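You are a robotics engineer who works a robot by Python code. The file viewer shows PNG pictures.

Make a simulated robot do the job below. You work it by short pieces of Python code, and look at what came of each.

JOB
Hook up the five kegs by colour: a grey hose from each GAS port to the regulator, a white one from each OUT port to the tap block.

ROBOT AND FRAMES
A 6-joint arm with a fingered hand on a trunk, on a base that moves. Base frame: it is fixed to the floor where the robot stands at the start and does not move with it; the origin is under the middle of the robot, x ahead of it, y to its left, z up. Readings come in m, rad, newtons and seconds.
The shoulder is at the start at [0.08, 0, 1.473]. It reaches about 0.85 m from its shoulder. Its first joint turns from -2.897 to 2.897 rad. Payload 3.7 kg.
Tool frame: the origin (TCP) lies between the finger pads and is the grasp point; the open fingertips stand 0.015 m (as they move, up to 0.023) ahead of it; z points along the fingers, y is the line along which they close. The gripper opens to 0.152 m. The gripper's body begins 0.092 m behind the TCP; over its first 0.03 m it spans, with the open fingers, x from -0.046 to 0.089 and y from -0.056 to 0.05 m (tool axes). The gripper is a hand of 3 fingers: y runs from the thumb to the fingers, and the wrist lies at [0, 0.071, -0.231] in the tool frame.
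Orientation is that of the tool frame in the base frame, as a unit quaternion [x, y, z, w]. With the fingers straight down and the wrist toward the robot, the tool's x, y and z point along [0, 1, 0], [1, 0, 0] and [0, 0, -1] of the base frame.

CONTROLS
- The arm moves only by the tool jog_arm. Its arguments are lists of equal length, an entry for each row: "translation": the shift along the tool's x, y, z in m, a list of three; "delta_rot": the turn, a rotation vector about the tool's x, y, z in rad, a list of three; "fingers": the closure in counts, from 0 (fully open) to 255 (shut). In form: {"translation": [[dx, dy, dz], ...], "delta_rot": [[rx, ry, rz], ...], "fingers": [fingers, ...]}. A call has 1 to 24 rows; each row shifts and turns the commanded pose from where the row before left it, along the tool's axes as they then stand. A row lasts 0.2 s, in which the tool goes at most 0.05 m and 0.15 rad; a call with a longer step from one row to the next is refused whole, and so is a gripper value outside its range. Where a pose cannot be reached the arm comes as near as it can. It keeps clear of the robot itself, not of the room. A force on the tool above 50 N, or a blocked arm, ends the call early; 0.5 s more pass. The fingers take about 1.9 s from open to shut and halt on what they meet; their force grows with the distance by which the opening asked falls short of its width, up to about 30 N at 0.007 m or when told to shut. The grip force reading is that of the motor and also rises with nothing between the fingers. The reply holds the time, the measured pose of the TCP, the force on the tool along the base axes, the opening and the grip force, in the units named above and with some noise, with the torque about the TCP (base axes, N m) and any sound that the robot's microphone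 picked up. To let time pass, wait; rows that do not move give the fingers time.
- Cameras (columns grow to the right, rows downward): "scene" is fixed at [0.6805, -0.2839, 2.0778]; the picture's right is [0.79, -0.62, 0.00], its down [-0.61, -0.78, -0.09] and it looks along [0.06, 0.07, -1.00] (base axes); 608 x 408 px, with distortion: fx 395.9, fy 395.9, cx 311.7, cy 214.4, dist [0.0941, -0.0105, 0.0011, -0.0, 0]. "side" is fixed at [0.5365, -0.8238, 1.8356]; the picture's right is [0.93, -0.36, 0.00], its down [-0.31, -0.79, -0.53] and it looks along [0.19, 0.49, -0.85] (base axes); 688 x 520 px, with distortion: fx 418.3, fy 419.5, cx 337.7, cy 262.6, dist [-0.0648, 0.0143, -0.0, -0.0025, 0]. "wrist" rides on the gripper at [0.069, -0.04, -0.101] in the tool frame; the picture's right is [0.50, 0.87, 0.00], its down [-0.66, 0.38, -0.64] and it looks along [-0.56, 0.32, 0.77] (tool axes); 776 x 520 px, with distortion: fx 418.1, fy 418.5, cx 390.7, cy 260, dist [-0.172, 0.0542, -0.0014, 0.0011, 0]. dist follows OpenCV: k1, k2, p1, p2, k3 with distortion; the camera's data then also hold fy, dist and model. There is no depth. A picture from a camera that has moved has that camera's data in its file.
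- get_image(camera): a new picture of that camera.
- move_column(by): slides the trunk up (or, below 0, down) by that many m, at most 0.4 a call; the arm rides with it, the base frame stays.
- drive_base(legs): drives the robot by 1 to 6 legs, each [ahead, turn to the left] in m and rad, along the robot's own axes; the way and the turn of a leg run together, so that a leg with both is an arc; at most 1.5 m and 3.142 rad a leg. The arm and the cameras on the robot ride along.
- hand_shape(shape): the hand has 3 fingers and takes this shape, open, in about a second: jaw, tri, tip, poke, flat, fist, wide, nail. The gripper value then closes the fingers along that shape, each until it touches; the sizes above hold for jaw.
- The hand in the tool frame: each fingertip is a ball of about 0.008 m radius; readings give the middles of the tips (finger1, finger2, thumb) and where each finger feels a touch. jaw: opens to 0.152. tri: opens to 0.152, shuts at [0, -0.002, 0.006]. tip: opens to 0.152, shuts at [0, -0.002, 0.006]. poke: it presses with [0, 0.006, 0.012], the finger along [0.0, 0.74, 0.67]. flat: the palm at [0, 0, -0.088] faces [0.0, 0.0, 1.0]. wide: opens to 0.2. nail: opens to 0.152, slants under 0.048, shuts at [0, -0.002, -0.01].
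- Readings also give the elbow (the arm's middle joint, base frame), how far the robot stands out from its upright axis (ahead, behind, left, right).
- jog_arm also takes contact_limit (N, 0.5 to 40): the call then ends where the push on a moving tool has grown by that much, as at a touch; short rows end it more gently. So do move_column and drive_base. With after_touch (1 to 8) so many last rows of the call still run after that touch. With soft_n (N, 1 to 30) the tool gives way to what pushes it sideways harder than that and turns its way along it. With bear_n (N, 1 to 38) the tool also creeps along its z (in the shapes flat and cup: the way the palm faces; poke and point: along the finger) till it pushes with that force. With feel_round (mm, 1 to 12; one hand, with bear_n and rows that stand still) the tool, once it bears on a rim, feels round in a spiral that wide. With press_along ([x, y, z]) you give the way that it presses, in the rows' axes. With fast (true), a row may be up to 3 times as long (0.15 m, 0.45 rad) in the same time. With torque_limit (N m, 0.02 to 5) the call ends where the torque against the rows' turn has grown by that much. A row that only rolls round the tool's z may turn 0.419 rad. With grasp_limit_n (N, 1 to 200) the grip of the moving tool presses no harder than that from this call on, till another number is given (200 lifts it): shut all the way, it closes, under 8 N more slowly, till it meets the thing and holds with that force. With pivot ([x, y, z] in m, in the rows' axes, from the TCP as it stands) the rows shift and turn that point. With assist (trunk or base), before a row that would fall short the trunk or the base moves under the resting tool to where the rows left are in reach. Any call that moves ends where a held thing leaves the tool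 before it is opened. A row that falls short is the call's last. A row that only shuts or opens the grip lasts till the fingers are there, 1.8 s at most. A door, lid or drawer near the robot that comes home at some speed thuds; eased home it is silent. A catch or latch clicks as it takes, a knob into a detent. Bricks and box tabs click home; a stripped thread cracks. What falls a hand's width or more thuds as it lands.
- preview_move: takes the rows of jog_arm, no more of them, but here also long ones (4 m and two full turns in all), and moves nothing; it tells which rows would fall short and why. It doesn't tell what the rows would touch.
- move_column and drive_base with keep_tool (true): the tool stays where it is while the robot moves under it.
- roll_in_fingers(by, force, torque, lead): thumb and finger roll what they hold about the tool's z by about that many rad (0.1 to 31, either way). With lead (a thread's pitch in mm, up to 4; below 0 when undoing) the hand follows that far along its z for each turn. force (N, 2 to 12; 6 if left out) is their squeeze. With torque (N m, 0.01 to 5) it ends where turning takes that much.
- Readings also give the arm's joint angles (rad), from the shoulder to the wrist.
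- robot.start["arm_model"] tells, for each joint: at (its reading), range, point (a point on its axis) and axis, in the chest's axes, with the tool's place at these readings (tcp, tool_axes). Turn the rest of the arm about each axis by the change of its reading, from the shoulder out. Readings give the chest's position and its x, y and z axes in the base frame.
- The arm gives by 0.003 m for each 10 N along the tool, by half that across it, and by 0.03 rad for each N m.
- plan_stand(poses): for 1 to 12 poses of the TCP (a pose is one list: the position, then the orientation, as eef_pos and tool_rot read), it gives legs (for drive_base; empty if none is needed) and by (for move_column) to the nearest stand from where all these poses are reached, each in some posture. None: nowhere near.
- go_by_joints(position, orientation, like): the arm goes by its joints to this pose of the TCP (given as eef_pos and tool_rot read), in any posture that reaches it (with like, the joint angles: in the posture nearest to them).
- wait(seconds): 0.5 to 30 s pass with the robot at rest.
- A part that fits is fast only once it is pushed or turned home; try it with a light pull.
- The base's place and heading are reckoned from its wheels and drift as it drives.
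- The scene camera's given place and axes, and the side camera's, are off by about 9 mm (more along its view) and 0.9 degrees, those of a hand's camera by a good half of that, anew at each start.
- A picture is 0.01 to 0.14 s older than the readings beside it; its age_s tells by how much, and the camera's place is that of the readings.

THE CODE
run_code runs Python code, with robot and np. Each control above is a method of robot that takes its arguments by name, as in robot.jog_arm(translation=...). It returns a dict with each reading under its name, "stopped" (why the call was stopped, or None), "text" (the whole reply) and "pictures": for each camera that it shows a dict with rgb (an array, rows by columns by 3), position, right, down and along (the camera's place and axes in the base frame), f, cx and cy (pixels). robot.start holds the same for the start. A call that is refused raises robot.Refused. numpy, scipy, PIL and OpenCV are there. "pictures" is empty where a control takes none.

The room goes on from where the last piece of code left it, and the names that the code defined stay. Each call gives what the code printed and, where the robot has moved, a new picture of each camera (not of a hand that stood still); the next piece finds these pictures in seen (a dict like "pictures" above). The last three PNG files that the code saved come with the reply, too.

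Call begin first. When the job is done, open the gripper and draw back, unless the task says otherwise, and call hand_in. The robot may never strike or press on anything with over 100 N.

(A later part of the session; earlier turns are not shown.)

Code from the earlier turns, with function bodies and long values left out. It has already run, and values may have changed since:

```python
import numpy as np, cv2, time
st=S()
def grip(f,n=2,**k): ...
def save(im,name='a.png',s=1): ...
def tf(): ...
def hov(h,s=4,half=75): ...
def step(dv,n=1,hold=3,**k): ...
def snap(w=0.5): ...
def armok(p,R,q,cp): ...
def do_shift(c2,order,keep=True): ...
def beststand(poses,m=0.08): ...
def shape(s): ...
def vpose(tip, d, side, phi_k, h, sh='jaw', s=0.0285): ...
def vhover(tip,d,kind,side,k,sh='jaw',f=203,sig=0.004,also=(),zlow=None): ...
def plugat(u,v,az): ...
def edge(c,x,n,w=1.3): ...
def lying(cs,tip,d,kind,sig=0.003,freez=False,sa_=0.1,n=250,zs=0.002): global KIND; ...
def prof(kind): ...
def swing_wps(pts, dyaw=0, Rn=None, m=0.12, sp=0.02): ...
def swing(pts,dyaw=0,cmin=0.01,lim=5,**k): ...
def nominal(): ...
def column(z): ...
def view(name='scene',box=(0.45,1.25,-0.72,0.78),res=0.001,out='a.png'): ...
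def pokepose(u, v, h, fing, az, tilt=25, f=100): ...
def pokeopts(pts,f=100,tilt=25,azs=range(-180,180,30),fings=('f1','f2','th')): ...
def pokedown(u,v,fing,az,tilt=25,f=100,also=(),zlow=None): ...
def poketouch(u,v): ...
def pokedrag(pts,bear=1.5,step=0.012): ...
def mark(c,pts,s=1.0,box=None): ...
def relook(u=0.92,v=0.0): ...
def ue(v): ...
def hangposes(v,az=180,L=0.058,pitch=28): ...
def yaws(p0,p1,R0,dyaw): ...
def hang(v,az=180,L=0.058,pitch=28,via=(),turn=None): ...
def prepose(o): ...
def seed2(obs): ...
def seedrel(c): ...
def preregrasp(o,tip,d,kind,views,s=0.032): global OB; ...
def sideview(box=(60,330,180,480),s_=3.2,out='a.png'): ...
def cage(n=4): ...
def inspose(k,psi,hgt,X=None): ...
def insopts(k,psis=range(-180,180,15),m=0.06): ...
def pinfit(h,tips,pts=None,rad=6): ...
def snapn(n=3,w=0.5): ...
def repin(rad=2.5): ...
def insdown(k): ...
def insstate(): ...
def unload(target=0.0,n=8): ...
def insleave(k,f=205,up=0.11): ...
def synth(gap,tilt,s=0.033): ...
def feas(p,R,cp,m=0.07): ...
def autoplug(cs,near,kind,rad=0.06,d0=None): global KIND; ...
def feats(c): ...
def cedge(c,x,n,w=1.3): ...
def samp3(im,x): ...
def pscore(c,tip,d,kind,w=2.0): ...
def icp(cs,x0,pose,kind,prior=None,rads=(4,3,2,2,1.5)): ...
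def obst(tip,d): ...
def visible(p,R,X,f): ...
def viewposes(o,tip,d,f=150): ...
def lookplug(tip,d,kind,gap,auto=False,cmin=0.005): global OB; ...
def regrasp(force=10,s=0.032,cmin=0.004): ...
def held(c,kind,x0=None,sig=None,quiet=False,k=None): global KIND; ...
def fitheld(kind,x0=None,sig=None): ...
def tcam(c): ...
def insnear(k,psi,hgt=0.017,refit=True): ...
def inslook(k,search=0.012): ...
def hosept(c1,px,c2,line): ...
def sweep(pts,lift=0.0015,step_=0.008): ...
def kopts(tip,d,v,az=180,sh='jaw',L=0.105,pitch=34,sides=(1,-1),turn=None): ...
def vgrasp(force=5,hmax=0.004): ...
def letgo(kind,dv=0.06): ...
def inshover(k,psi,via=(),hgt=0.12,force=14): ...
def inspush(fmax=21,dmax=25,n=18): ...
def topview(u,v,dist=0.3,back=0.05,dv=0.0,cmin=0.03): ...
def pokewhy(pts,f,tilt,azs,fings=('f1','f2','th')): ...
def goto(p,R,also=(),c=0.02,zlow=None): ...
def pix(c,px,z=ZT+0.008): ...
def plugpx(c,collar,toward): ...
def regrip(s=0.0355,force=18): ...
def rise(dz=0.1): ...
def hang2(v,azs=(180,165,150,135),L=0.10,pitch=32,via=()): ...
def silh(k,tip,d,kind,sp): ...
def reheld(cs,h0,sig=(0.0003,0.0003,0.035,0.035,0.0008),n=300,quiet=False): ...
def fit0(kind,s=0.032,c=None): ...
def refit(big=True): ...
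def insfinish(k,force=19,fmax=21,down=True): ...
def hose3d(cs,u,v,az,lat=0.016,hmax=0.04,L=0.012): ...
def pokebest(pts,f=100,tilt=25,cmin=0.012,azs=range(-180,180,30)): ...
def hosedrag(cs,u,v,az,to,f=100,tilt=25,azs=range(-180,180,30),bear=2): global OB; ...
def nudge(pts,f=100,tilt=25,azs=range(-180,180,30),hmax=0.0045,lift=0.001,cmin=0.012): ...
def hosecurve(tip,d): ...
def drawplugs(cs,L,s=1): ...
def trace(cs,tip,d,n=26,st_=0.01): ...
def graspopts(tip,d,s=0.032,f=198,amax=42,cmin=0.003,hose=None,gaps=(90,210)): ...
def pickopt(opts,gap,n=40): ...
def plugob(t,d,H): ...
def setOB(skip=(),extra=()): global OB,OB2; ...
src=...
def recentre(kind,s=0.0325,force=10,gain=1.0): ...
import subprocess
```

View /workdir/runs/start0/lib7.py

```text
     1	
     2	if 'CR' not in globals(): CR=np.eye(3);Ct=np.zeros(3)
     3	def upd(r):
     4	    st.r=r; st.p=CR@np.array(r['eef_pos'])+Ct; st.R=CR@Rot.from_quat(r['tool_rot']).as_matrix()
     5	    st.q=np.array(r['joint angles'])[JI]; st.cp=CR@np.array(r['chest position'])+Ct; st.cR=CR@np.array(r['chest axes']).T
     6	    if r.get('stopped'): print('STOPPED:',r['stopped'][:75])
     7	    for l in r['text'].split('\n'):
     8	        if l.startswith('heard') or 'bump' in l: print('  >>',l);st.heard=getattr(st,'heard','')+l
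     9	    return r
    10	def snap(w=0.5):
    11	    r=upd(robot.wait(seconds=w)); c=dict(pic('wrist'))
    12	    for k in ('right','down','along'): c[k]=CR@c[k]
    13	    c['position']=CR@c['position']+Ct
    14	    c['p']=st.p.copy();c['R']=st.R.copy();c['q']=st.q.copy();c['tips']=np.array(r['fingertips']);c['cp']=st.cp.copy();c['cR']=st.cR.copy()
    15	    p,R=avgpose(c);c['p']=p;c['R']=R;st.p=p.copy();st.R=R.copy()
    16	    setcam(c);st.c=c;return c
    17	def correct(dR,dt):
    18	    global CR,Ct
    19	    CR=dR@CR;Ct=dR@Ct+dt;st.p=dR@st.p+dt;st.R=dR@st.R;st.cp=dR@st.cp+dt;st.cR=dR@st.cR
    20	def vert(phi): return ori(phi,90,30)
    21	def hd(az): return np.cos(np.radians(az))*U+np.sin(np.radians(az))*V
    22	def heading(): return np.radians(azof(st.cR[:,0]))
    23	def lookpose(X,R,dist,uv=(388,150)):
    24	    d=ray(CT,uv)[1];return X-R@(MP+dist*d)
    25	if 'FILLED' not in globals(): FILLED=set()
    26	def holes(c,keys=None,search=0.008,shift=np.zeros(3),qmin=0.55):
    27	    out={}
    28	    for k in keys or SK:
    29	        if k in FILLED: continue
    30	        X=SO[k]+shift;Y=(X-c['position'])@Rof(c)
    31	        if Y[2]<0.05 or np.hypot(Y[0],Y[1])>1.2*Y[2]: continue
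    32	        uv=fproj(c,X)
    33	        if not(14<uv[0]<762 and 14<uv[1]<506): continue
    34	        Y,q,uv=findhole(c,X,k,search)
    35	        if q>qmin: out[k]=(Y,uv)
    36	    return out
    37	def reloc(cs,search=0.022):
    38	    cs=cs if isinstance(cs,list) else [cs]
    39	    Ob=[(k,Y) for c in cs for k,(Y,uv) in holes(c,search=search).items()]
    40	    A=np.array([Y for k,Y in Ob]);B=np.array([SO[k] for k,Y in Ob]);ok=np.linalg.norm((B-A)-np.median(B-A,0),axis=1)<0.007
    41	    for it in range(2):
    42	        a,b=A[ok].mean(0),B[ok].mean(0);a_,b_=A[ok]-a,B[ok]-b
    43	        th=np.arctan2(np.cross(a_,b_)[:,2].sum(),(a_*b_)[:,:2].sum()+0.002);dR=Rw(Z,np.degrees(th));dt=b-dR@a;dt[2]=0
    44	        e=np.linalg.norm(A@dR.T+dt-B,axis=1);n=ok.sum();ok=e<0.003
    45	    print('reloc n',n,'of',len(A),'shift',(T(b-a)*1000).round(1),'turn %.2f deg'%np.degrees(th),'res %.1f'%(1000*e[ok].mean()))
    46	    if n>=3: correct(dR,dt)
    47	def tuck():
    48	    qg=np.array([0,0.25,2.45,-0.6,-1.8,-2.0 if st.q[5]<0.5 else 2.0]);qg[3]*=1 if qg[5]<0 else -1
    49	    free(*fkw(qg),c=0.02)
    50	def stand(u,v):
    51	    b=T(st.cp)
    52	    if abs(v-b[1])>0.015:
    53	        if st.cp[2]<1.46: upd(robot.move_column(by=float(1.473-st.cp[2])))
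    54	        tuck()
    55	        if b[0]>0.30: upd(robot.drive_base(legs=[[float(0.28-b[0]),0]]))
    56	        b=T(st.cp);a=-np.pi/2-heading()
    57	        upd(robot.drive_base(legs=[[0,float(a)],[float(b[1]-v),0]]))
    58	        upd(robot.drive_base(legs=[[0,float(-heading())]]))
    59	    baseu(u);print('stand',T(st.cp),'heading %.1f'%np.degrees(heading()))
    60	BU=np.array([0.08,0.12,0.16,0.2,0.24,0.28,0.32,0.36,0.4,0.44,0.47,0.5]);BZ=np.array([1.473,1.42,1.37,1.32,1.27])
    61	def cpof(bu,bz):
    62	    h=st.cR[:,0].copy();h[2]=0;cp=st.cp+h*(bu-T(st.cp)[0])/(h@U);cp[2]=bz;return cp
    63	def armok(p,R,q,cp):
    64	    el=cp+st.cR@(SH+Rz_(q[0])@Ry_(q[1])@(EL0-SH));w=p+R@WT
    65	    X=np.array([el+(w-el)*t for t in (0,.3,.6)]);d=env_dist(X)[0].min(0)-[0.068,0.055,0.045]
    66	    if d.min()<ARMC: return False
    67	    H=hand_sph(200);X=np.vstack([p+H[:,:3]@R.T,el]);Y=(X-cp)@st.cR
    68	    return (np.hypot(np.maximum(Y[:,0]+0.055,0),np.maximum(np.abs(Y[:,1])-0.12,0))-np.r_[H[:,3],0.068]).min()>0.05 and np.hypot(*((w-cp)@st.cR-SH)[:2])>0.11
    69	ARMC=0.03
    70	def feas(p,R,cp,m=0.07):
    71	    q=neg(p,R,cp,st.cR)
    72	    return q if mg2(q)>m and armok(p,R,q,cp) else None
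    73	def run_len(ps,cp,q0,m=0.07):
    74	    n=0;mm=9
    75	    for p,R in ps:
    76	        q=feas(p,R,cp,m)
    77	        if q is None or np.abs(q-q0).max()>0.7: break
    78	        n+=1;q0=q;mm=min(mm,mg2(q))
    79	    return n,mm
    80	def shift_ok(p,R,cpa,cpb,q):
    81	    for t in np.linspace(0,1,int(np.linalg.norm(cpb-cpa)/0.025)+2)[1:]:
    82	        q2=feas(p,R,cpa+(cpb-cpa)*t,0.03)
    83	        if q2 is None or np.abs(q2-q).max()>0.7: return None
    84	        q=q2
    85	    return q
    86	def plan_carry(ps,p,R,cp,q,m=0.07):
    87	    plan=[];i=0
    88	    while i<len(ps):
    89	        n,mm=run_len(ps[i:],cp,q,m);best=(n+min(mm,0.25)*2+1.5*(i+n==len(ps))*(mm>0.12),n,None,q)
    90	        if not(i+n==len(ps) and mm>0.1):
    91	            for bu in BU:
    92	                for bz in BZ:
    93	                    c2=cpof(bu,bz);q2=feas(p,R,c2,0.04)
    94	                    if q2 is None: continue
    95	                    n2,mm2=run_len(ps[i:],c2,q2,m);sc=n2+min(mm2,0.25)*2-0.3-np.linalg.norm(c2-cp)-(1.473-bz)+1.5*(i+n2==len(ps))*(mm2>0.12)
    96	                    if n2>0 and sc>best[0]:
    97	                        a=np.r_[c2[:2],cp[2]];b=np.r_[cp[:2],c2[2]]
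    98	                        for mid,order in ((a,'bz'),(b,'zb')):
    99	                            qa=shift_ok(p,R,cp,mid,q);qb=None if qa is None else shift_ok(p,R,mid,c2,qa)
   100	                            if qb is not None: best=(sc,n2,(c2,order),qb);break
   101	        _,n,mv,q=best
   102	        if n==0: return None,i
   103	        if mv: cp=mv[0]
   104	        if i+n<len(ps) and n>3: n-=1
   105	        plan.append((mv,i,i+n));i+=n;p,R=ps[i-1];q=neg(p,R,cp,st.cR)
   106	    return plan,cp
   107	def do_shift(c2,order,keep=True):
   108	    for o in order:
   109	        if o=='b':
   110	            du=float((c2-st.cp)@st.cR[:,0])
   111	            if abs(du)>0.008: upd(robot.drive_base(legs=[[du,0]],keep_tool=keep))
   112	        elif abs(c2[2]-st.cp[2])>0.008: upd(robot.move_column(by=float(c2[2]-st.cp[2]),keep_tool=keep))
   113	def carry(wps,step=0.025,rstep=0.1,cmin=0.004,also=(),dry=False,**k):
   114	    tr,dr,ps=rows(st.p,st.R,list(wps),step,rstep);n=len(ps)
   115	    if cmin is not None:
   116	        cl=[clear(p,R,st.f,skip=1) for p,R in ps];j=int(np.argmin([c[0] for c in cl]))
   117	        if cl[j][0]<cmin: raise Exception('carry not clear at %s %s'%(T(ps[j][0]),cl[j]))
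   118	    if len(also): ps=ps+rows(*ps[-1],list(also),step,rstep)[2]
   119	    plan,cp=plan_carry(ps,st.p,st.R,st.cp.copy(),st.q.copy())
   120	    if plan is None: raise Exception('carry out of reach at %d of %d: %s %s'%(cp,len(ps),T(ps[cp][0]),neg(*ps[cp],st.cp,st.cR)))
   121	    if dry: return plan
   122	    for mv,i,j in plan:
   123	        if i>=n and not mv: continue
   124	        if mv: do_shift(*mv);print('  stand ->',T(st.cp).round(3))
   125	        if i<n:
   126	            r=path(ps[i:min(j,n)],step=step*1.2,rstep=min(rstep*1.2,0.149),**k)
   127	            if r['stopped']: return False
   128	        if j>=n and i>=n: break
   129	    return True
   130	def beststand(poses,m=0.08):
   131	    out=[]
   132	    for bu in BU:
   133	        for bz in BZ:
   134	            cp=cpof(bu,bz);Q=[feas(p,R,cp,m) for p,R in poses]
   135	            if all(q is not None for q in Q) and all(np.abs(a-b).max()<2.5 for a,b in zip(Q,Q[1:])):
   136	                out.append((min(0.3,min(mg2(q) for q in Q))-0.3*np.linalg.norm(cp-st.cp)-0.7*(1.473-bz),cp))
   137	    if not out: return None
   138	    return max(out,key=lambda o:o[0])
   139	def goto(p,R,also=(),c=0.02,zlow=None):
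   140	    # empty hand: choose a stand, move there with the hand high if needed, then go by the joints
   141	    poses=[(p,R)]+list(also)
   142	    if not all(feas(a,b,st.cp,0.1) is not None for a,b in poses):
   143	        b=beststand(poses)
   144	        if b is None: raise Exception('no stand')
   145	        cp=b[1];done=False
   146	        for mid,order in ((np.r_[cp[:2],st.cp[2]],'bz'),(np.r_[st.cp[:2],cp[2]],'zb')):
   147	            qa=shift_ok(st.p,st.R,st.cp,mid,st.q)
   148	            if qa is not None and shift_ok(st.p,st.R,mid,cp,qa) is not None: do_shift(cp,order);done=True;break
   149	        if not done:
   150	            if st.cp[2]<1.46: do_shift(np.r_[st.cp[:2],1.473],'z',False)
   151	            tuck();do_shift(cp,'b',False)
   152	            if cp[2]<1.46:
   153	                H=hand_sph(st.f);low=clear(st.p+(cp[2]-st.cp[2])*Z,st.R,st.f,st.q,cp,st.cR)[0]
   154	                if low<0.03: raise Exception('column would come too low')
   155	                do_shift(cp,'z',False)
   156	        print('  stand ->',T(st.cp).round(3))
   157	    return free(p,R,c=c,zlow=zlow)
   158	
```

View /workdir/runs/start0/lib8.py

```text
     1	
     2	def shape(s):
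     3	    if st.r['shape']!=s: upd(robot.hand_shape(shape=s));st.f=0
     4	def vpose(tip,d,side,phi_k,h,sh='jaw',s=0.0285):
     5	    # upright hand; the single finger stands on side (+1 left of the plug); h: fingertip bottoms above the table
     6	    az=azof(d);R=vert(az+90*side+120*phi_k);m=tip-s*unit([d[0],d[1],0]);p=m-0.0045*hd(az+90*side)
     7	    p[2]=ZT+h+(0.015 if sh=='jaw' else -0.0015);return p,R
     8	def vhover(tip,d,kind,side,k,sh='jaw',f=203,sig=0.004,also=(),zlow=None):
     9	    p,R=vpose(tip,d,side,k,0.035,sh);p0,_=vpose(tip,d,side,k,0,sh)
    10	    if st.r['shape']!=sh:
    11	        if clear(st.p,st.R,0)[0]<0.02: raise Exception('no room to open')
    12	        shape(sh)
    13	    grip(f,grasp_limit_n=200)
    14	    goto(p+0.025*Z,R,also=[(p0,R)]+list(also),c=0.008,zlow=zlow);go(p,R,step=0.02,contact_limit=4);c=snap()
    15	    t,dd=lying(c,tip,d,kind,sig=sig);st.pick=dict(tip=t,d=dd,kind=kind,side=side,k=k,sh=sh)
    16	    return overlay(c,t,dd,kind,s=2,half=120)
    17	def vgrasp(force=5,shift=0.0):
    18	    k=st.pick;p,R=vpose(k['tip'],k['d'],k['side'],k['k'],0.019,k['sh']);go(p,R,step=0.01,contact_limit=3)
    19	    r=go(p-0.026*Z,R,step=0.0015,contact_limit=2.5);hh=st.p[2]-(p[2]-0.019);print('touch height %.1f'%(1000*hh),r.get('touch'))
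    20	    if hh>0.003: return False
    21	    grip(255,4,grasp_limit_n=force,bear_n=4);tf()
    22	    go(st.p+0.015*Z,step=0.005);snap();tf()
    23	    st.dT=R.T@k['d'];st.mT=st.R.T@(0.0045*hd(azof(k['d'])+90*k['side']))+[0,0,0.006 if k['sh']=='jaw' else -0.0105]
    24	    t=st.r.get('touch');return t is not None and all(x is not None for x in t)
    25	def plugat(u,v,az): return W(u,v,ZT+0.008),hd(az)
    26	def kopts(tip,d,side):
    27	    for k in (0,1,2):
    28	        p,R=vpose(tip,d,side,k,0);b=beststand([(p,R),(p+0.08*Z,R)])
    29	        print('side',side,'k',k,'phi',round((azof(d)+90*side+120*k+180)%360-180),None if b is None else (T(b[1]).round(2),neg(p,R,b[1],st.cR).round(2)),clear(p,R,203,skip=1)[:2])
    30	
    31	def swing_wps(pts,dyaw=0,Rn=None,m=0.12,sp=0.02):
    32	    # the tool goes through pts; its nominal orientation Rn yaws by dyaw; it leans outward where the wrist needs it
    33	    Rn=st.Rn if Rn is None else Rn
    34	    P_=[st.p.copy()]+[np.array(p,float) for p in pts];L=np.r_[0,np.cumsum([np.linalg.norm(b-a) for a,b in zip(P_,P_[1:])])]
    35	    n=int(max(L[-1]/sp,abs(dyaw)/5,2))+1;ts=np.linspace(0,1,n+1);X=np.array([[np.interp(t*L[-1],L,[p[i] for p in P_]) for i in range(3)] for t in ts])
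    36	    def pose(i,tl):
    37	        o=X[i]-(st.cp+st.cR@SH);o[2]=0;return X[i],Rw(np.cross(unit(o),Z),tl)@Rw(Z,dyaw*ts[i])@Rn
    38	    need=[]
    39	    for i in range(n+1):
    40	        for tl in range(0,86,4):
    41	            if feas(*pose(i,tl),st.cp,m if i>2 else 0.03) is not None: break
    42	        else: raise Exception('swing out of reach at %s'%T(X[i]))
    43	        need.append(tl)
    44	    need=np.array(need,float);need[0]=max(need[0],st.tilt)
    45	    tl=np.array([np.max(need-4*np.abs(np.arange(n+1)-i)) for i in range(n+1)])
    46	    return [pose(i,tl[i]) for i in range(n+1)],Rw(Z,dyaw)@Rn,tl
    47	def swing(pts,dyaw=0,cmin=0.01,lim=5,**k):
    48	    wp,Rn,tl=swing_wps(pts,dyaw,**k)
    49	    cl=[clear(p,R,st.f,skip=1) for p,R in wp];j=int(np.argmin([c[0] for c in cl]))
    50	    if cl[j][0]<cmin: raise Exception('swing not clear %s %s'%(T(wp[j][0]),cl[j]))
    51	    r=path(wp,step=0.03,rstep=0.14,contact_limit=lim) if lim else path(wp,step=0.03,rstep=0.14)
    52	    if not r['stopped']: st.Rn=Rn;st.tilt=tl[-1]
    53	    else: st.Rn=st.R.copy();st.tilt=0
    54	    print('swing end',T(st.p).round(3),'tilt',tl[-1],'q',st.q.round(2),'F',mF().round(1));return not r['stopped']
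    55	def nominal(): st.Rn=st.R.copy();st.tilt=0
    56	def column(z): do_shift(np.r_[st.cp[:2],z],'z')
    57	def view(name='scene',box=(0.45,1.25,-0.72,0.78),res=0.001,out='a.png'): save(ortho(avgpic(name,2),*box,res),out)
    58	
    59	FANG={'f1':30,'f2':150,'th':270}
    60	def pokepose(u,v,h,fing,az,tilt=25,f=100):
    61	    # one fingertip lowest, standing at azimuth az from the hand's axis; the hand leans over it; h: its bottom above the table
    62	    R=Rw(np.cross(Z,hd(az)),tilt)@ori(az,90,FANG[fing]);a=np.radians(FANG[fing]);r=0.008+0.076*(1-f/255)+0.0012
    63	    return W(u,v,ZT+h+0.009)-R@np.array([r*np.cos(a),r*np.sin(a),0.006]),R
    64	def pokeopts(pts,f=100,tilt=25,azs=range(-180,180,30),fings=('f1','f2','th')):
    65	    out=[]
    66	    for fing in fings:
    67	        for az in azs:
    68	            L=[pokepose(u,v,0,fing,az,tilt,f) for u,v in pts];cl=min((clear(p+0.002*Z,R,f,table=False)[:2] for p,R in rows(*L[0],L[1:],0.02)[2]+L[:1]))
    69	            if cl[0]<0.008: continue
    70	            b=beststand([(L[0][0]+0.06*Z,L[0][1])]+L)
    71	            if b is not None: out.append((round(b[0],2),fing,az,round(cl[0],3),cl[1],T(b[1]).round(2)))
    72	    for o in sorted(out,key=lambda o:-o[0])[:8]: print(o)
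    73	def pokedown(u,v,fing,az,tilt=25,f=100,also=(),zlow=None):
    74	    shape('jaw');grip(f,grasp_limit_n=200);st.poke=(fing,az,tilt,f)
    75	    p,R=pokepose(u,v,0.06,fing,az,tilt,f);goto(p,R,also=[pokepose(a,b,0,fing,az,tilt,f) for a,b in [(u,v)]+list(also)],c=0.008,zlow=zlow)
    76	    go(p-0.03*Z,R,contact_limit=4);c=snap();return c
    77	def poketouch(u,v):
    78	    p,R=pokepose(u,v,0.022,*st.poke);go(p,R,step=0.01,contact_limit=3)
    79	    r=go(p-0.028*Z,R,step=0.0015,contact_limit=2.5);hh=st.p[2]-(p[2]-0.022);print('touch height %.1f'%(1000*hh),r.get('touch'));return hh
    80	def pokedrag(pts,bear=1.5,step=0.012):
    81	    R=st.R.copy();z=st.p[2]
    82	    for u,v in pts:
    83	        p=pokepose(u,v,0,*st.poke)[0];p[2]=st.p[2]
    84	        r=path([(p,st.R)],step=step,bear_n=bear,press_along=(st.R.T@-Z).tolist());print(' at',T(st.p).round(3),'F',T(r['wrist_force']).round(1))
    85	        if r['stopped']: return False
    86	    return True
    87	def mark(c,pts,s=1.0,box=None):
    88	    im=c['rgb'].copy()
    89	    for u,v in pts:
    90	        t=_t[:,None];poly(im,c,W(u,v,ZT+0.004)+0.008*(np.cos(t)*U+np.sin(t)*V))
    91	    return im
    92	def relook(u=0.92,v=0.0):
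    93	    R=vert(-150);grip(60);goto(lookpose(W(u,v,0.83),R,0.42,(388,170)),R);c=snap();reloc(c);return c
    94	
    95	def ue(v): return 0.548+0.011*v
    96	def hangposes(v,az=180,L=0.058,pitch=28):
    97	    R0=st.Rn;Ra=plugR(az,0,R0,st.dT);Rb=plugR(az,pitch,R0,st.dT);E=W(ue(v),v,ZT+0.004)
    98	    return (E+L*(Ra@st.dT)-Ra@st.mT+0.035*Z,Ra),(E+L*(Rb@st.dT)-Rb@st.mT+0.006*Z,Rb)
    99	def yaws(p0,p1,R0,dyaw):
   100	    n=int(abs(dyaw)/45)+1;return [(p0+(p1-p0)*(i+1)/n,Rw(Z,dyaw*(i+1)/n)@R0) for i in range(n)]
   101	def hang(v,az=180,L=0.058,pitch=28,via=(),turn=None):
   102	    a,b=hangposes(v,az,L,pitch);dy=(az-azof(st.R@st.dT)+180)%360-180
   103	    if turn is not None and dy*turn<0: dy+=360*turn
   104	    pts=[st.p+0.015*Z]+[W(*x) for x in via]+[a[0]];Ls=np.r_[0,np.cumsum([np.linalg.norm(y-x) for x,y in zip(pts,pts[1:])])];wp=[(pts[0],st.R)];R=st.R
   105	    for i in range(1,len(pts)):
   106	        wp+=yaws(pts[i-1],pts[i],R,dy*(Ls[i]-Ls[i-1])/Ls[-1]);R=wp[-1][1]
   107	    wp[-1]=a
   108	    if not carry(wp,step=0.015,rstep=0.1,also=[b]): return False
   109	    r=go(*b,step=0.006,rstep=0.06,contact_limit=3);tf();st.hang=dict(v=v,az=az);return True
   110	def letgo():
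   111	    ims=[];grip(180,3);ims.append(snap(0.5));go(st.p+0.05*Z-0.01*U,step=0.015);ims.append(snap(1.5));return ims
   112	
   113	def kopts(tip,d,side,v=None,az=180,sh='jaw'):
   114	    out=[]
   115	    for k in (0,1,2):
   116	        p,R=vpose(tip,d,side,k,0,sh);b=beststand([(p,R),(p+0.06*Z,R)]);msg=''
   117	        if b is None: continue
   118	        q=neg(p,R,b[1],st.cR)
   119	        if v is not None:
   120	            sv=(getattr(st,'Rn',None),getattr(st,'dT',None),getattr(st,'mT',None));st.Rn=R;st.dT=R.T@d;st.mT=np.zeros(3);A,B=hangposes(v,az);st.Rn,st.dT,st.mT=sv
   121	            b2=beststand([A,B]);msg='hang none' if b2 is None else 'hang %s q7 %.2f'%(T(b2[1]).round(2),neg(*A,b2[1],st.cR)[5])
   122	        print('side',side,'k',k,'phi',round((azof(d)+90*side+120*k+180)%360-180),T(b[1]).round(2),'q7 %.2f'%q[5],'clr %.3f %s'%clear(p,R,203,table=False)[:2],msg)
   123	
   124	def hosecurve(tip,d):
   125	    b=tip-0.052*d;bt=T(b);h=unit([d[0],d[1],0]);k=max(0.0,(ue(bt[1])-bt[0])/max(0.3,-(h@U)));E=b-h*k;E[2]=ZT+0.004
   126	    n=np.linalg.norm(E-b)/2.2;t=np.linspace(0.15,1,7)[:,None];P1=b-d*n;P2=E+h*n*0.7
   127	    return np.vstack([(1-t)**3*b+3*t*(1-t)**2*P1+3*t*t*(1-t)*P2+t**3*E,[E-h*x for x in (0.02,0.04,0.06)]])
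   128	def graspopts(tip,d,s=0.032,f=203,amax=42,cmin=0.003,hose=None):
   129	    hose=hosecurve(tip,d) if hose is None else hose
   130	    out=[];H=hand_sph(f);G=tip-s*d;h=unit(hose[-1]-hose[-3]);e1=unit(-h-(-h@d)*d+0.3*(Z-(Z@d)*d));e2=np.cross(d,e1)
   131	    for a1 in range(-5,43,4):
   132	      for a2 in range(-24,25,6):
   133	        z=unit(d-np.tan(np.radians(a1))*e1+np.tan(np.radians(a2))*e2);a=np.degrees(np.arccos(min(1,z@d)))
   134	        if a>amax: continue
   135	        g=unit(-e1-(-e1@z)*z)
   136	        for gap in (90,210):
   137	          for ro in range(-30,31,15):
   138	            t=np.radians(gap+ro);x=np.cos(t)*g-np.sin(t)*np.cross(z,g);R=np.array([x,np.cross(z,x),z]).T;p=G-0.0055*z;X=p+H[:,:3]@R.T
   139	            if (np.linalg.norm(X[:,None]-hose[None],axis=2)-H[:,3:4]).min()<0.006: continue
   140	            c=clear(p,R,f)[0]
   141	            if c>cmin: out.append(dict(a=a,gap=gap,ro=ro,a1=a1,a2=a2,c=c,p=p,R=R))
   142	    out.sort(key=lambda o:o['a']+0.08*abs(o['ro'])-200*min(o['c'],0.012));return out
   143	def prepose(o):
   144	    t=np.radians(o['gap']);g=o['R']@np.array([np.cos(t),np.sin(t),0]);return o['p']-0.04*g-0.012*o['R'][:,2],o['R'],g
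   145	def pickopt(opts,gap,n=25):
   146	    for o in [o for o in opts if o['gap']==gap][:n]:
   147	        b=beststand([prepose(o)[:2],(o['p'],o['R'])],0.06)
   148	        if b is not None:
   149	            print('gap',gap,'a %.0f ro %d a1 %d a2 %d clr %.1f'%(o['a'],o['ro'],o['a1'],o['a2'],1000*o['c']),'stand',T(b[1]).round(2),'q',neg(o['p'],o['R'],b[1],st.cR).round(2));return o
   150	    print('gap',gap,'none')
   151	def seed2(obs):
   152	    t,e1=tri(*[(c,a) for c,a,b in obs]);b,e2=tri(*[(c,b) for c,a,b in obs]);print('seed',T(t),'len %.3f'%np.linalg.norm(t-b),'err %.4f %.4f'%(e1,e2));return t,unit(t-b)
   153	
   154	def preregrasp(o,tip,d,kind,views,s=0.032):
   155	    global OB
   156	    OB=np.vstack([[tip-x*d for x in np.linspace(0,0.05,6)],hosecurve(tip,d)[:7]])
   157	    if OB2 is not None: OB=np.vstack([OB,OB2])
   158	    try:
   159	        shape('jaw');grip(190,grasp_limit_n=200);p,R,g=prepose(o);goto(p,R,also=[(o['p'],R)],c=0.01)
   160	    finally: OB=OB2
   161	    c=snap();t,dd=lying([c]+list(views),tip,d,kind,sig=0.0015,freez=True,sa_=0.04,zs=0.0015,n=120);v1=st.fit
   162	    t1,d1=lying([c],t,dd,kind,sig=0.001,freez=True,sa_=0.02,zs=0.001,n=60)
   163	    e=t1-t;los=unit(t-c['position']);e-=(e@los)*los
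   164	    if np.linalg.norm(e)<0.006 and st.fit>0.3: t=t+e
   165	    st.re=dict(o=o,tip=t,d=dd,kind=kind,s=s);st.fit=v1;return overlay(c,t,dd,kind,s=2)
   166	def regrasp():
   167	    k=st.re;o=k['o'];R=o['R'];p=k['tip']-k['s']*k['d']-0.0055*R[:,2];g=prepose(o)[2]
   168	    grip(200);r=path([(p-0.014*g,R),(p,R)],step=0.005,contact_limit=2.5)
   169	    if r['stopped']: show();tf();return False
   170	    grip(255,4,grasp_limit_n=5);tf();t=st.r.get('touch')
   171	    if t is None or any(x is None for x in t): return False
   172	    grip(255,4,grasp_limit_n=15);grip(255,4,grasp_limit_n=200);snap(2);tf();st.dT=R.T@k['d'];return True
   173	OB2=None
   174	
```

View /workdir/runs/start0/lib9.py

```text
     1	
     2	def fitheld(kind,x0=None):
     3	    c=snap();h=held(c,kind,**({} if x0 is None else dict(x0=x0)));st.h=h;st.dT=h['d'];st.tT=h['tip'];return h
     4	def inspose(k,psi,hgt,X=None):
     5	    R=upright(st.dT,psi);X=SO[k] if X is None else X;return X+hgt*Z-R@st.tT,R
     6	def insopts(k,psis=range(-180,180,15),m=0.06):
     7	    for psi in psis:
     8	        p,R=inspose(k,psi,-0.016);cl=clear(p,R,222,skip=1)
     9	        if cl[0]<0.002: continue
    10	        b=beststand([(p,R),(p+0.06*Z,R)],m)
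    11	        if b is not None: print('psi',psi,'clr %.1f %s'%(cl[0]*1000,cl[1]),T(b[1]).round(2),'score %.2f'%b[0],'q',neg(p,R,b[1],st.cR).round(2))
    12	def inslook(k,search=0.012):
    13	    c=snap();Y,q,uv=findhole(c,st.Y if getattr(st,'Yk',None)==k else SO[k],k,search);tip=c['p']+c['R']@st.tT
    14	    print('hole q %.2f'%q,'off nominal',(T(Y-SO[k])*1000).round(1),'tip-hole',(T(tip-Y)*1000).round(1))
    15	    if q>0.5: st.Y=Y;st.Yk=k
    16	    t=_t[:,None];ring=Y+sockinfo(k)[1]*(np.cos(t)*U+np.sin(t)*V)
    17	    feats(c);return overlay(c,tip,c['R']@st.dT,st.h['kind'],s=3,half=100,extra=[ring])
    18	
    19	def pinfit(h,tips,pts=None,rad=6):
    20	    k=h['k'];kind=h['kind'];x=h['x'].copy();tip,d=hpose(x);D=h['D'];D=D[np.linalg.norm(D[:,4:7],axis=1)>0.014];d0=d
    21	    L=np.log(cv2.GaussianBlur(k['rgb'].astype(np.float32),(0,0),0.6)+8);tl=cv2.dilate(k['teal'],np.ones((2,2)))
    22	    S=sil(k,tip,d,kind,0.7);S=S[(S[:,7]==0)&(np.linalg.norm(S[:,4:7]-tip,axis=1)<0.012)];xx,n=S[:,:2],S[:,2:4];best=(0,)
    23	    for dx in np.arange(-rad,rad+.1,0.5):
    24	        for dy in np.arange(-rad,rad+.1,0.5):
    25	            y=xx+[dx,dy];vis=(samp(tl,y-1.3*n)<0.3)&(samp(tl,y+1.3*n)<0.3)
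    26	            e=np.sqrt(sum((samp(L[...,i],y-1.2*n)-samp(L[...,i],y+1.2*n))**2 for i in range(3)))
    27	            sc=(np.minimum(e,0.35)-0.08)[vis].sum()*(1-0.15*(dx*dx+dy*dy)/rad**2)
    28	            if sc>best[0]: best=(sc,dx,dy,vis&(e>0.1))
    29	    if best[0]<0.8: print('pin not seen %.1f'%best[0]);return h
    30	    sc,dx,dy,vis=best;P=np.c_[xx+[dx,dy],n,S[:,4:7]-tip,np.full(len(n),1.0)][vis];D=np.vstack([D,P])
    31	    def res(x):
    32	        tip,d=hpose(x);r=np.linalg.norm(np.cross(tips-tip,d),axis=1)
    33	        return np.r_[D[:,7]*((cproj((tip+D[:,4:7]@rv(np.cross(d0,d)).T-MP)@MR,k)-D[:,:2])*D[:,2:4]).sum(1),(r-r.mean())/0.0003]
    34	    s=least_squares(res,x,loss='soft_l1',f_scale=1.0,x_scale='jac',max_nfev=30);x=s.x;t2,d2=hpose(x)
    35	    print('pinfit sc %.1f shift %.1f %.1f n %d rms %.2f  centre %.1f %.1f tilt %.1f %.1f s %.1f'%(sc,dx,dy,vis.sum(),np.sqrt(np.mean(s.fun**2)),x[0]*1e3,x[1]*1e3,np.degrees(x[2]),np.degrees(x[3]),x[4]*1e3),'tip moved',((t2-tip)*1000).round(1))
    36	    return dict(h,x=x,tip=t2,d=d2)
    37	def snapn(n=3,w=0.5):
    38	    c=snap(w);c['rgb']=np.mean([c['rgb']]+[pic('wrist')['rgb'] for i in range(n-1)],0).astype(np.uint8);return c
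    39	def fitheld(kind,x0=None):
    40	    c=snapn();h=held(c,kind,**({} if x0 is None else dict(x0=x0)));h=pinfit(h,c['tips']);st.h=h;st.dT=h['d'];st.tT=h['tip'];return h
    41	
    42	def insnear(k,psi,hgt=0.014,refit=True):
    43	    p,R=inspose(k,psi,hgt,st.Y);go(p,R,step=0.01,contact_limit=3)
    44	    if refit: fitheld(st.h['kind'],st.h['x'])
    45	    return inslook(k,0.004)
    46	
    47	def repin(rad=2.5):
    48	    c=snapn();h2=dict(st.h);h2['k']=toolcam(c);h2=pinfit(h2,c['tips'],rad=rad);st.h=h2;st.dT=h2['d'];st.tT=h2['tip']
    49	def insnear(k,psi,hgt=0.016,refit=True):
    50	    p,R=inspose(k,psi,hgt,st.Y);go(p,R,step=0.01,contact_limit=3)
    51	    if refit: repin()
    52	    return inslook(k,0.004)
    53	
    54	def insdown(k):
    55	    # relative moves from the last picture: to 4 mm over the hole, then down to first touch
    56	    c=st.c;tip=c['p']+c['R']@st.tT;e=st.Y+0.004*Z-tip
    57	    step(e,3,hold=2);c=snap();e=st.Y+0.004*Z-(c['p']+c['R']@st.tT);print('left',(T(e)*1000).round(1))
    58	    st.F0=mF()
    59	    d=(st.R.T@(-0.0015*Z)).tolist();n=14
    60	    upd(robot.jog_arm(translation=[d]*n,delta_rot=[[0,0,0]]*n,fingers=[st.f]*n,contact_limit=2.5));c=snap();return insstate()
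    61	def insstate():
    62	    e=T(st.p+st.R@st.tT-st.Y)*1000;print('tip-hole',e.round(1),'F',(mF()-st.F0).round(1),'touch',np.round(np.array([t or [0,0,0] for t in st.r.get('touch') or []])*1000,1).tolist());return -e[2]
    63	
    64	def inspush(fmax=15,dmax=21,n=14):
    65	    st.heard=''
    66	    for i in range(n):
    67	        F=mF()-st.F0;lat=np.clip(0.00010*F[:2]*(np.abs(F[:2])>0.8),-0.0006,0.0006)
    68	        step(W(lat[0],lat[1],-0.0015));F=mF()-st.F0;e=T(st.p+st.R@st.tT-st.Y)*1000;print('  depth %.1f F'%-e[2],F.round(1),'open',st.r['opening'])
    69	        if F[2]>fmax or -e[2]>dmax or ('snap' in st.heard and F[2]>fmax-3): break
    70	    return 'snap' in st.heard
    71	def unload(target=0.0,n=8):
    72	    for i in range(n):
    73	        F=mF()-st.F0;dz=F[2]-target
    74	        if abs(dz)<1.0 and np.hypot(*F[:2])<1.5: break
    75	        step(W(*np.clip(0.0001*F[:2],-0.0006,0.0006),float(np.clip(0.0003*dz,-0.002,0.002))))
    76	    F=mF()-st.F0;e=T(st.p+st.R@st.tT-st.Y)*1000;print('  unload depth %.1f F'%-e[2],F.round(1));return F[2],-e[2]
    77	
    78	def insleave(k,f=205,up=0.11):
    79	    a=unload(0);b=unload(-3.2,5);ok=b[0]<-2 and a[1]-b[1]<4;unload(0,4)
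    80	    grip(f,3,grasp_limit_n=200);z=st.R[:,2];go(st.p+0.035*unit(Z-z),step=0.008,contact_limit=4);go(st.p+(up-0.035)*unit(Z-z),step=0.015,contact_limit=4)
    81	    if ok: FILLED.add(k)
    82	    print('pull test ok' if ok else 'PULL TEST FAILED',sorted(FILLED));return snap()
    83	
    84	BZ=np.array([1.473,1.42,1.37,1.32,1.27,1.22,1.17,1.12]);BU=np.array([0.0,0.04,0.08,0.12,0.16,0.2,0.24,0.28,0.32,0.36,0.4,0.44,0.47,0.5])
    85	def feas(p,R,cp,m=0.07):
    86	    if cp[2]<1.255 and cp@U>0.335: return None
    87	    q=neg(p,R,cp,st.cR)
    88	    return q if mg2(q)>m and armok(p,R,q,cp) else None
    89	
    90	def autoplug(cs,near,kind,rad=0.06,d0=None):
    91	    global KIND;KIND=kind
    92	    g=np.arange(-rad,rad+1e-6,0.003);X=near+np.stack(np.meshgrid(g,g,g),-1).reshape(-1,3);sc=np.zeros(len(X))
    93	    for c in cs:
    94	        feats(c);m=((c['pn']>0.5)&(c['teal']<0.3)).astype(np.uint8);m=cv2.morphologyEx(m,cv2.MORPH_CLOSE,np.ones((3,3)));dt=cv2.distanceTransform(m,cv2.DIST_L2,5)
    95	        Y=(X-c['position'])@c['Rc'];uv=cproj(Y,c);r=418*0.008/np.maximum(Y[:,2],0.03);ok=(uv[:,0]>2)&(uv[:,0]<773)&(uv[:,1]>2)&(uv[:,1]<517)&(Y[:,2]>0.08)
    96	        ij=np.clip(np.round(uv).astype(int),0,[775,519]);mx=cv2.dilate(dt,np.ones((15,15)))
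    97	        sc+=np.where(ok,np.abs(dt[ij[:,1],ij[:,0]]/r-0.97)+np.abs(mx[ij[:,1],ij[:,0]]/r-0.97),3)
    98	    sc+=0.15*np.linalg.norm(X-near,axis=1)/rad;best=None;rng=np.random.default_rng(0);d0=-Z if d0 is None else d0
    99	    for it in range(3):
   100	        i=sc.argmin();m=X[i];s0=sc[i];sc[np.linalg.norm(X-m,axis=1)<0.02]=9
   101	        for j in range(160):
   102	            d=unit(d0+rng.normal(size=3)*0.6);t=m+(0.028+rng.normal()*0.003)*d
   103	            v=np.mean([pscore(c,t,d,kind,4.0)+pscore(c,t,d,kind,2.0) for c in cs])/2
   104	            if best is None or v>best[0]: best=(v,t,d)
   105	    t,d=lying(list(cs),best[1],best[2],kind,sig=.003,freez=True,sa_=.12,zs=.003,n=300)
   106	    return t,d
   107	
   108	_feats=feats if '_feats' not in globals() else _feats
   109	def feats(c):
   110	    if 'pn' in c and 'L3' in c: return
   111	    c.pop('pn',None);_feats(c);c['L3']=np.log(cv2.GaussianBlur(c['rgb'].astype(np.float32),(0,0),0.7)+8)
   112	def cedge(c,x,n,w=1.3):
   113	    return np.minimum(np.linalg.norm(samp3(c['L3'],x-w*n)-samp3(c['L3'],x+w*n),axis=-1)*2.2,0.8)*(1-np.maximum(samp(c['teal'],x-w*n),samp(c['teal'],x+w*n)))
   114	def samp3(im,x):
   115	    x=np.asarray(x,np.float32);sh=x.shape[:-1];x=x.reshape(1,-1,2)
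   116	    return cv2.remap(im,x[...,0],x[...,1],cv2.INTER_LINEAR).reshape(sh+(3,))
   117	def pscore(c,tip,d,kind,w=2.0):
   118	    S=sil(c,tip,d,kind);x,n=S[:,:2],S[:,2:4];pin=S[:,7]==0
   119	    pi=samp(c['pn'],x-w*n);t=samp(c['teal'],x-w*n)
   120	    e=edge(c,x,n,w)+0.5*(pi-1)*(1-0.85*t)
   121	    if pin.any(): e[pin]=cedge(c,x[pin],n[pin],w)*1.2-(0.6*np.clip(samp(c['li'],x[pin]-w*n[pin])-samp(c['li'],x[pin]+w*n[pin])-0.35,0,0.5)*2*pi[pin] if kind=='w' else 0)
   122	    return e.mean()
   123	def icp(cs,x0,pose,kind,prior=None,rads=(4,3,2,2,1.5)):
   124	    x0=np.array(x0,float)
   125	    for rad in rads:
   126	        D=[]
   127	        for c in cs:
   128	            tip,d=pose(x0,c);S=sil(c,tip,d,kind,2.0);x,n=S[:,:2],S[:,2:4];o=np.arange(-rad,rad+.01,0.25);pin=S[:,7]==0
   129	            X=x[:,None]+o[None,:,None]*n[:,None];N=np.broadcast_to(n[:,None],X.shape)
   130	            e=edge(c,X,N)
   131	            if pin.any(): e[pin]=cedge(c,X[pin],N[pin])
   132	            e=cv2.GaussianBlur(e.astype(np.float32),(9,1),2.0)
   133	            k=(e*(1-0.3*(o/rad)**2)).argmax(1);v=e[np.arange(len(x)),k]
   134	            ok=(v>0.25)&(samp(c['teal'],x-2.5*n)<0.3)&(k>0)&(k<len(o)-1)
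   135	            D.append((c,(x+o[k][:,None]*n)[ok],n[ok],S[ok,4:7]-tip,d,np.sqrt(v[ok])))
   136	        def res(xx):
   137	            out=[]
   138	            for c,y,n,X,d0,w in D:
   139	                tip,d=pose(xx,c);Rr=rv(np.cross(d0,d))
   140	                out.append(w*((cproj((tip+X@Rr.T-c['position'])@c['Rc'],c)-y)*n).sum(1))
   141	            if prior: out.append(prior(xx))
   142	            return np.concatenate(out)
   143	        s=least_squares(res,x0,loss='soft_l1',f_scale=0.7,x_scale='jac',max_nfev=12);x0=s.x
   144	    return x0,np.sqrt(np.mean(np.minimum(s.fun**2,4))),len(s.fun)
   145	
   146	def obst(tip,d): return np.vstack([[tip-x*d for x in np.linspace(0,0.05,6)],hosecurve(tip,d)])
   147	def visible(p,R,X,f):
   148	    H=hand_sph(f)[:21];Y=(X-p)@R-MP;uv=cproj(Y@MR,CT)
   149	    if (Y@MR)[:,2].min()<0.05 or uv[:,0].min()<40 or uv[:,0].max()>736 or uv[:,1].min()<25 or uv[:,1].max()>400: return -1
   150	    C=H[:,:3]-MP;dc=np.linalg.norm(C,axis=1);n=Y/np.linalg.norm(Y,axis=1)[:,None]
   151	    ang=np.arccos(np.clip(n@(C/dc[:,None]).T,-1,1))-np.arcsin(H[:,3]/dc)[None]
   152	    return (ang*np.linalg.norm(Y,axis=1)[:,None]).min()
   153	def viewposes(o,tip,d,f=150):
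   154	    R=o['R'];g=prepose(o)[2];X=np.array([tip-x*d for x in (0,0.015,0.03,0.045)]);ob=obst(tip,d);ob=ob if OB2 is None else np.vstack([ob,OB2]);H=hand_sph(f);L=[];s=np.cross(R[:,2],g)
   155	    for a in (0.01,0.025,0.04,0.055,0.07):
   156	        for b in (0.015,0.03,0.045,0.06,0.075):
   157	            for l in (-0.06,-0.04,-0.02,0,0.02,0.04,0.06):
   158	                p=o['p']-a*g-b*R[:,2]+l*s
   159	                if (np.linalg.norm((p+H[:,:3]@R.T)[:,None]-ob[None],axis=2)-H[:,3:4]).min()<0.02 or clear(p,R,f)[0]<0.012 or visible(p,R,X,f)<0.010: continue
   160	                L.append(p)
   161	    best=None;m=X[2]
   162	    for i,p in enumerate(L):
   163	        for p2 in L[i+1:]:
   164	            r1,r2=m-p-R@MP,m-p2-R@MP;an=np.arccos(min(1,unit(r1)@unit(r2)));sc=min(an,0.4)-1.5*(np.linalg.norm(r1)+np.linalg.norm(r2))
   165	            if best is None or sc>best[0]:
   166	                if all((np.linalg.norm(((p+(p2-p)*t)+H[:,:3]@R.T)[:,None]-ob[None],axis=2)-H[:,3:4]).min()>0.015 for t in (.25,.5,.75)): best=(sc,p,p2)
   167	    return sorted(best[1:],key=lambda p:-np.linalg.norm(p-o['p']))
   168	def lookplug(tip,d,kind,gap,auto=False,cmin=0.005):
   169	    global OB
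   170	    o=pickopt(graspopts(tip,d,cmin=cmin),gap);R=o['R'];P=viewposes(o,tip,d)
   171	    OB=obst(tip,d) if OB2 is None else np.vstack([obst(tip,d),OB2])
   172	    try:
   173	        shape('jaw');grip(150,grasp_limit_n=200);goto(P[0],R,also=[(P[1],R),prepose(o)[:2],(o['p'],R)],c=0.01)
   174	    finally: OB=OB2
   175	    cs=[snap(1.0)];go(P[1],R,step=0.02);cs.append(snap(0.7))
   176	    if auto: t,dd=autoplug(cs,tip-0.028*d,kind,0.03,d)
   177	    else: t,dd=lying(cs,tip,d,kind,sig=.004,freez=True,sa_=.08,zs=.003,n=400)
   178	    st.re=dict(o=o,tip=t,d=dd,kind=kind,s=0.032,cs=cs,gap=gap);return np.hstack([overlay(c,t,dd,kind,s=2,half=90) for c in cs])
   179	def regrasp(force=10,s=0.032,cmin=0.004):
   180	    k=st.re;t,d=k['tip'],k['d'];o0=k['o']
   181	    L=[o for o in graspopts(t,d,s=s,cmin=cmin) if o['gap']==k['gap'] and np.linalg.norm(lg(o['R'].T@o0['R']))<0.4 and feas(o['p'],o['R'],st.cp,0.05) is not None and feas(*prepose(o)[:2],st.cp,0.05) is not None]
   182	    o=L[0];k['o']=o;p0,R,g=prepose(o);p=o['p'];print('a %.0f ro %d clr %.1f'%(o['a'],o['ro'],o['c']*1000))
   183	    grip(190);go(p0-0.01*g,R,step=0.015,contact_limit=3);go(p0,R);c=snap();e=p0-st.p
   184	    grip(198);r=path([(p-0.014*g,R),(p,R)],step=0.005,contact_limit=2.5)
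   185	    if r['stopped']: show();tf();return False
   186	    k['c0']=snap();grip(255,4,grasp_limit_n=5);tf();tc=st.r.get('touch')
   187	    if tc is None or any(x is None for x in tc): return False
   188	    grip(255,4,grasp_limit_n=force);cage();snap();st.dT=R.T@d;nominal();return True
   189	
   190	def held(c,kind,x0=None,sig=None,quiet=False,k=None):
   191	    global KIND;KIND=kind
   192	    if k is None: k=dict(c);k['position']=MP;k['right'],k['down'],k['along']=MR.T;k.pop('pn',None)
   193	    feats(k);k['Rc']=MR;tips=c['tips'];pn=k['pn']
   194	    im=cv2.GaussianBlur(k['rgb'].astype(np.float32),(0,0),0.7);s_=im.sum(2)+12
   195	    fa=np.zeros(pn.shape,np.uint8);fm=fa.copy()
   196	    for i,t in enumerate(tips):
   197	        e=unit([t[0],t[1],0]);pts=[]
   198	        for X,r in ((t+0.0015*e,0.0110),(t+0.013*e-[0,0,0.018],0.014),(t+0.036*e-[0,0,0.046],0.015)):
   199	            m=fproj(k,X);rr=r*418/np.linalg.norm(X-MP);pts.append(m+rr*np.c_[np.cos(_t),np.sin(_t)])
   200	        hh=cv2.convexHull(np.round(np.vstack(pts)).astype(np.int32));cv2.fillConvexPoly(fa,hh,1)
   201	        if i!=1: cv2.fillConvexPoly(fm,hh,1)
   202	    teal=k['teal']=(k['teal']*fa).astype(np.float32);front=(fm*teal).astype(np.float32);k['front']=front
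   203	    x0r,y0r=290,140;sub=lambda a:a[y0r:y0r+200,x0r:x0r+180]
   204	    val=sub(np.where(front>0.3,0,2*pn-1.0)).astype(np.float32)
   205	    def cons(x):
   206	        tip,d=hpose(x);r=np.linalg.norm(np.cross(tips-tip,d),axis=1);return (r-r.mean())
   207	    def score(x):
   208	        tip,d=hpose(x);m=np.zeros(val.shape,np.uint8)
   209	        for h in hullsof(k,tip,d,kind)[1:]: cv2.fillConvexPoly(m,np.round((h-[x0r,y0r])*8).astype(np.int32),1,8,3)
   210	        R_=rims(k,tip,d,kind)[0];e=np.abs(samp(k['li'],R_[:,:2]+1.2*R_[:,2:4])-samp(k['li'],R_[:,:2]-1.2*R_[:,2:4]))
[623 lines total]
```

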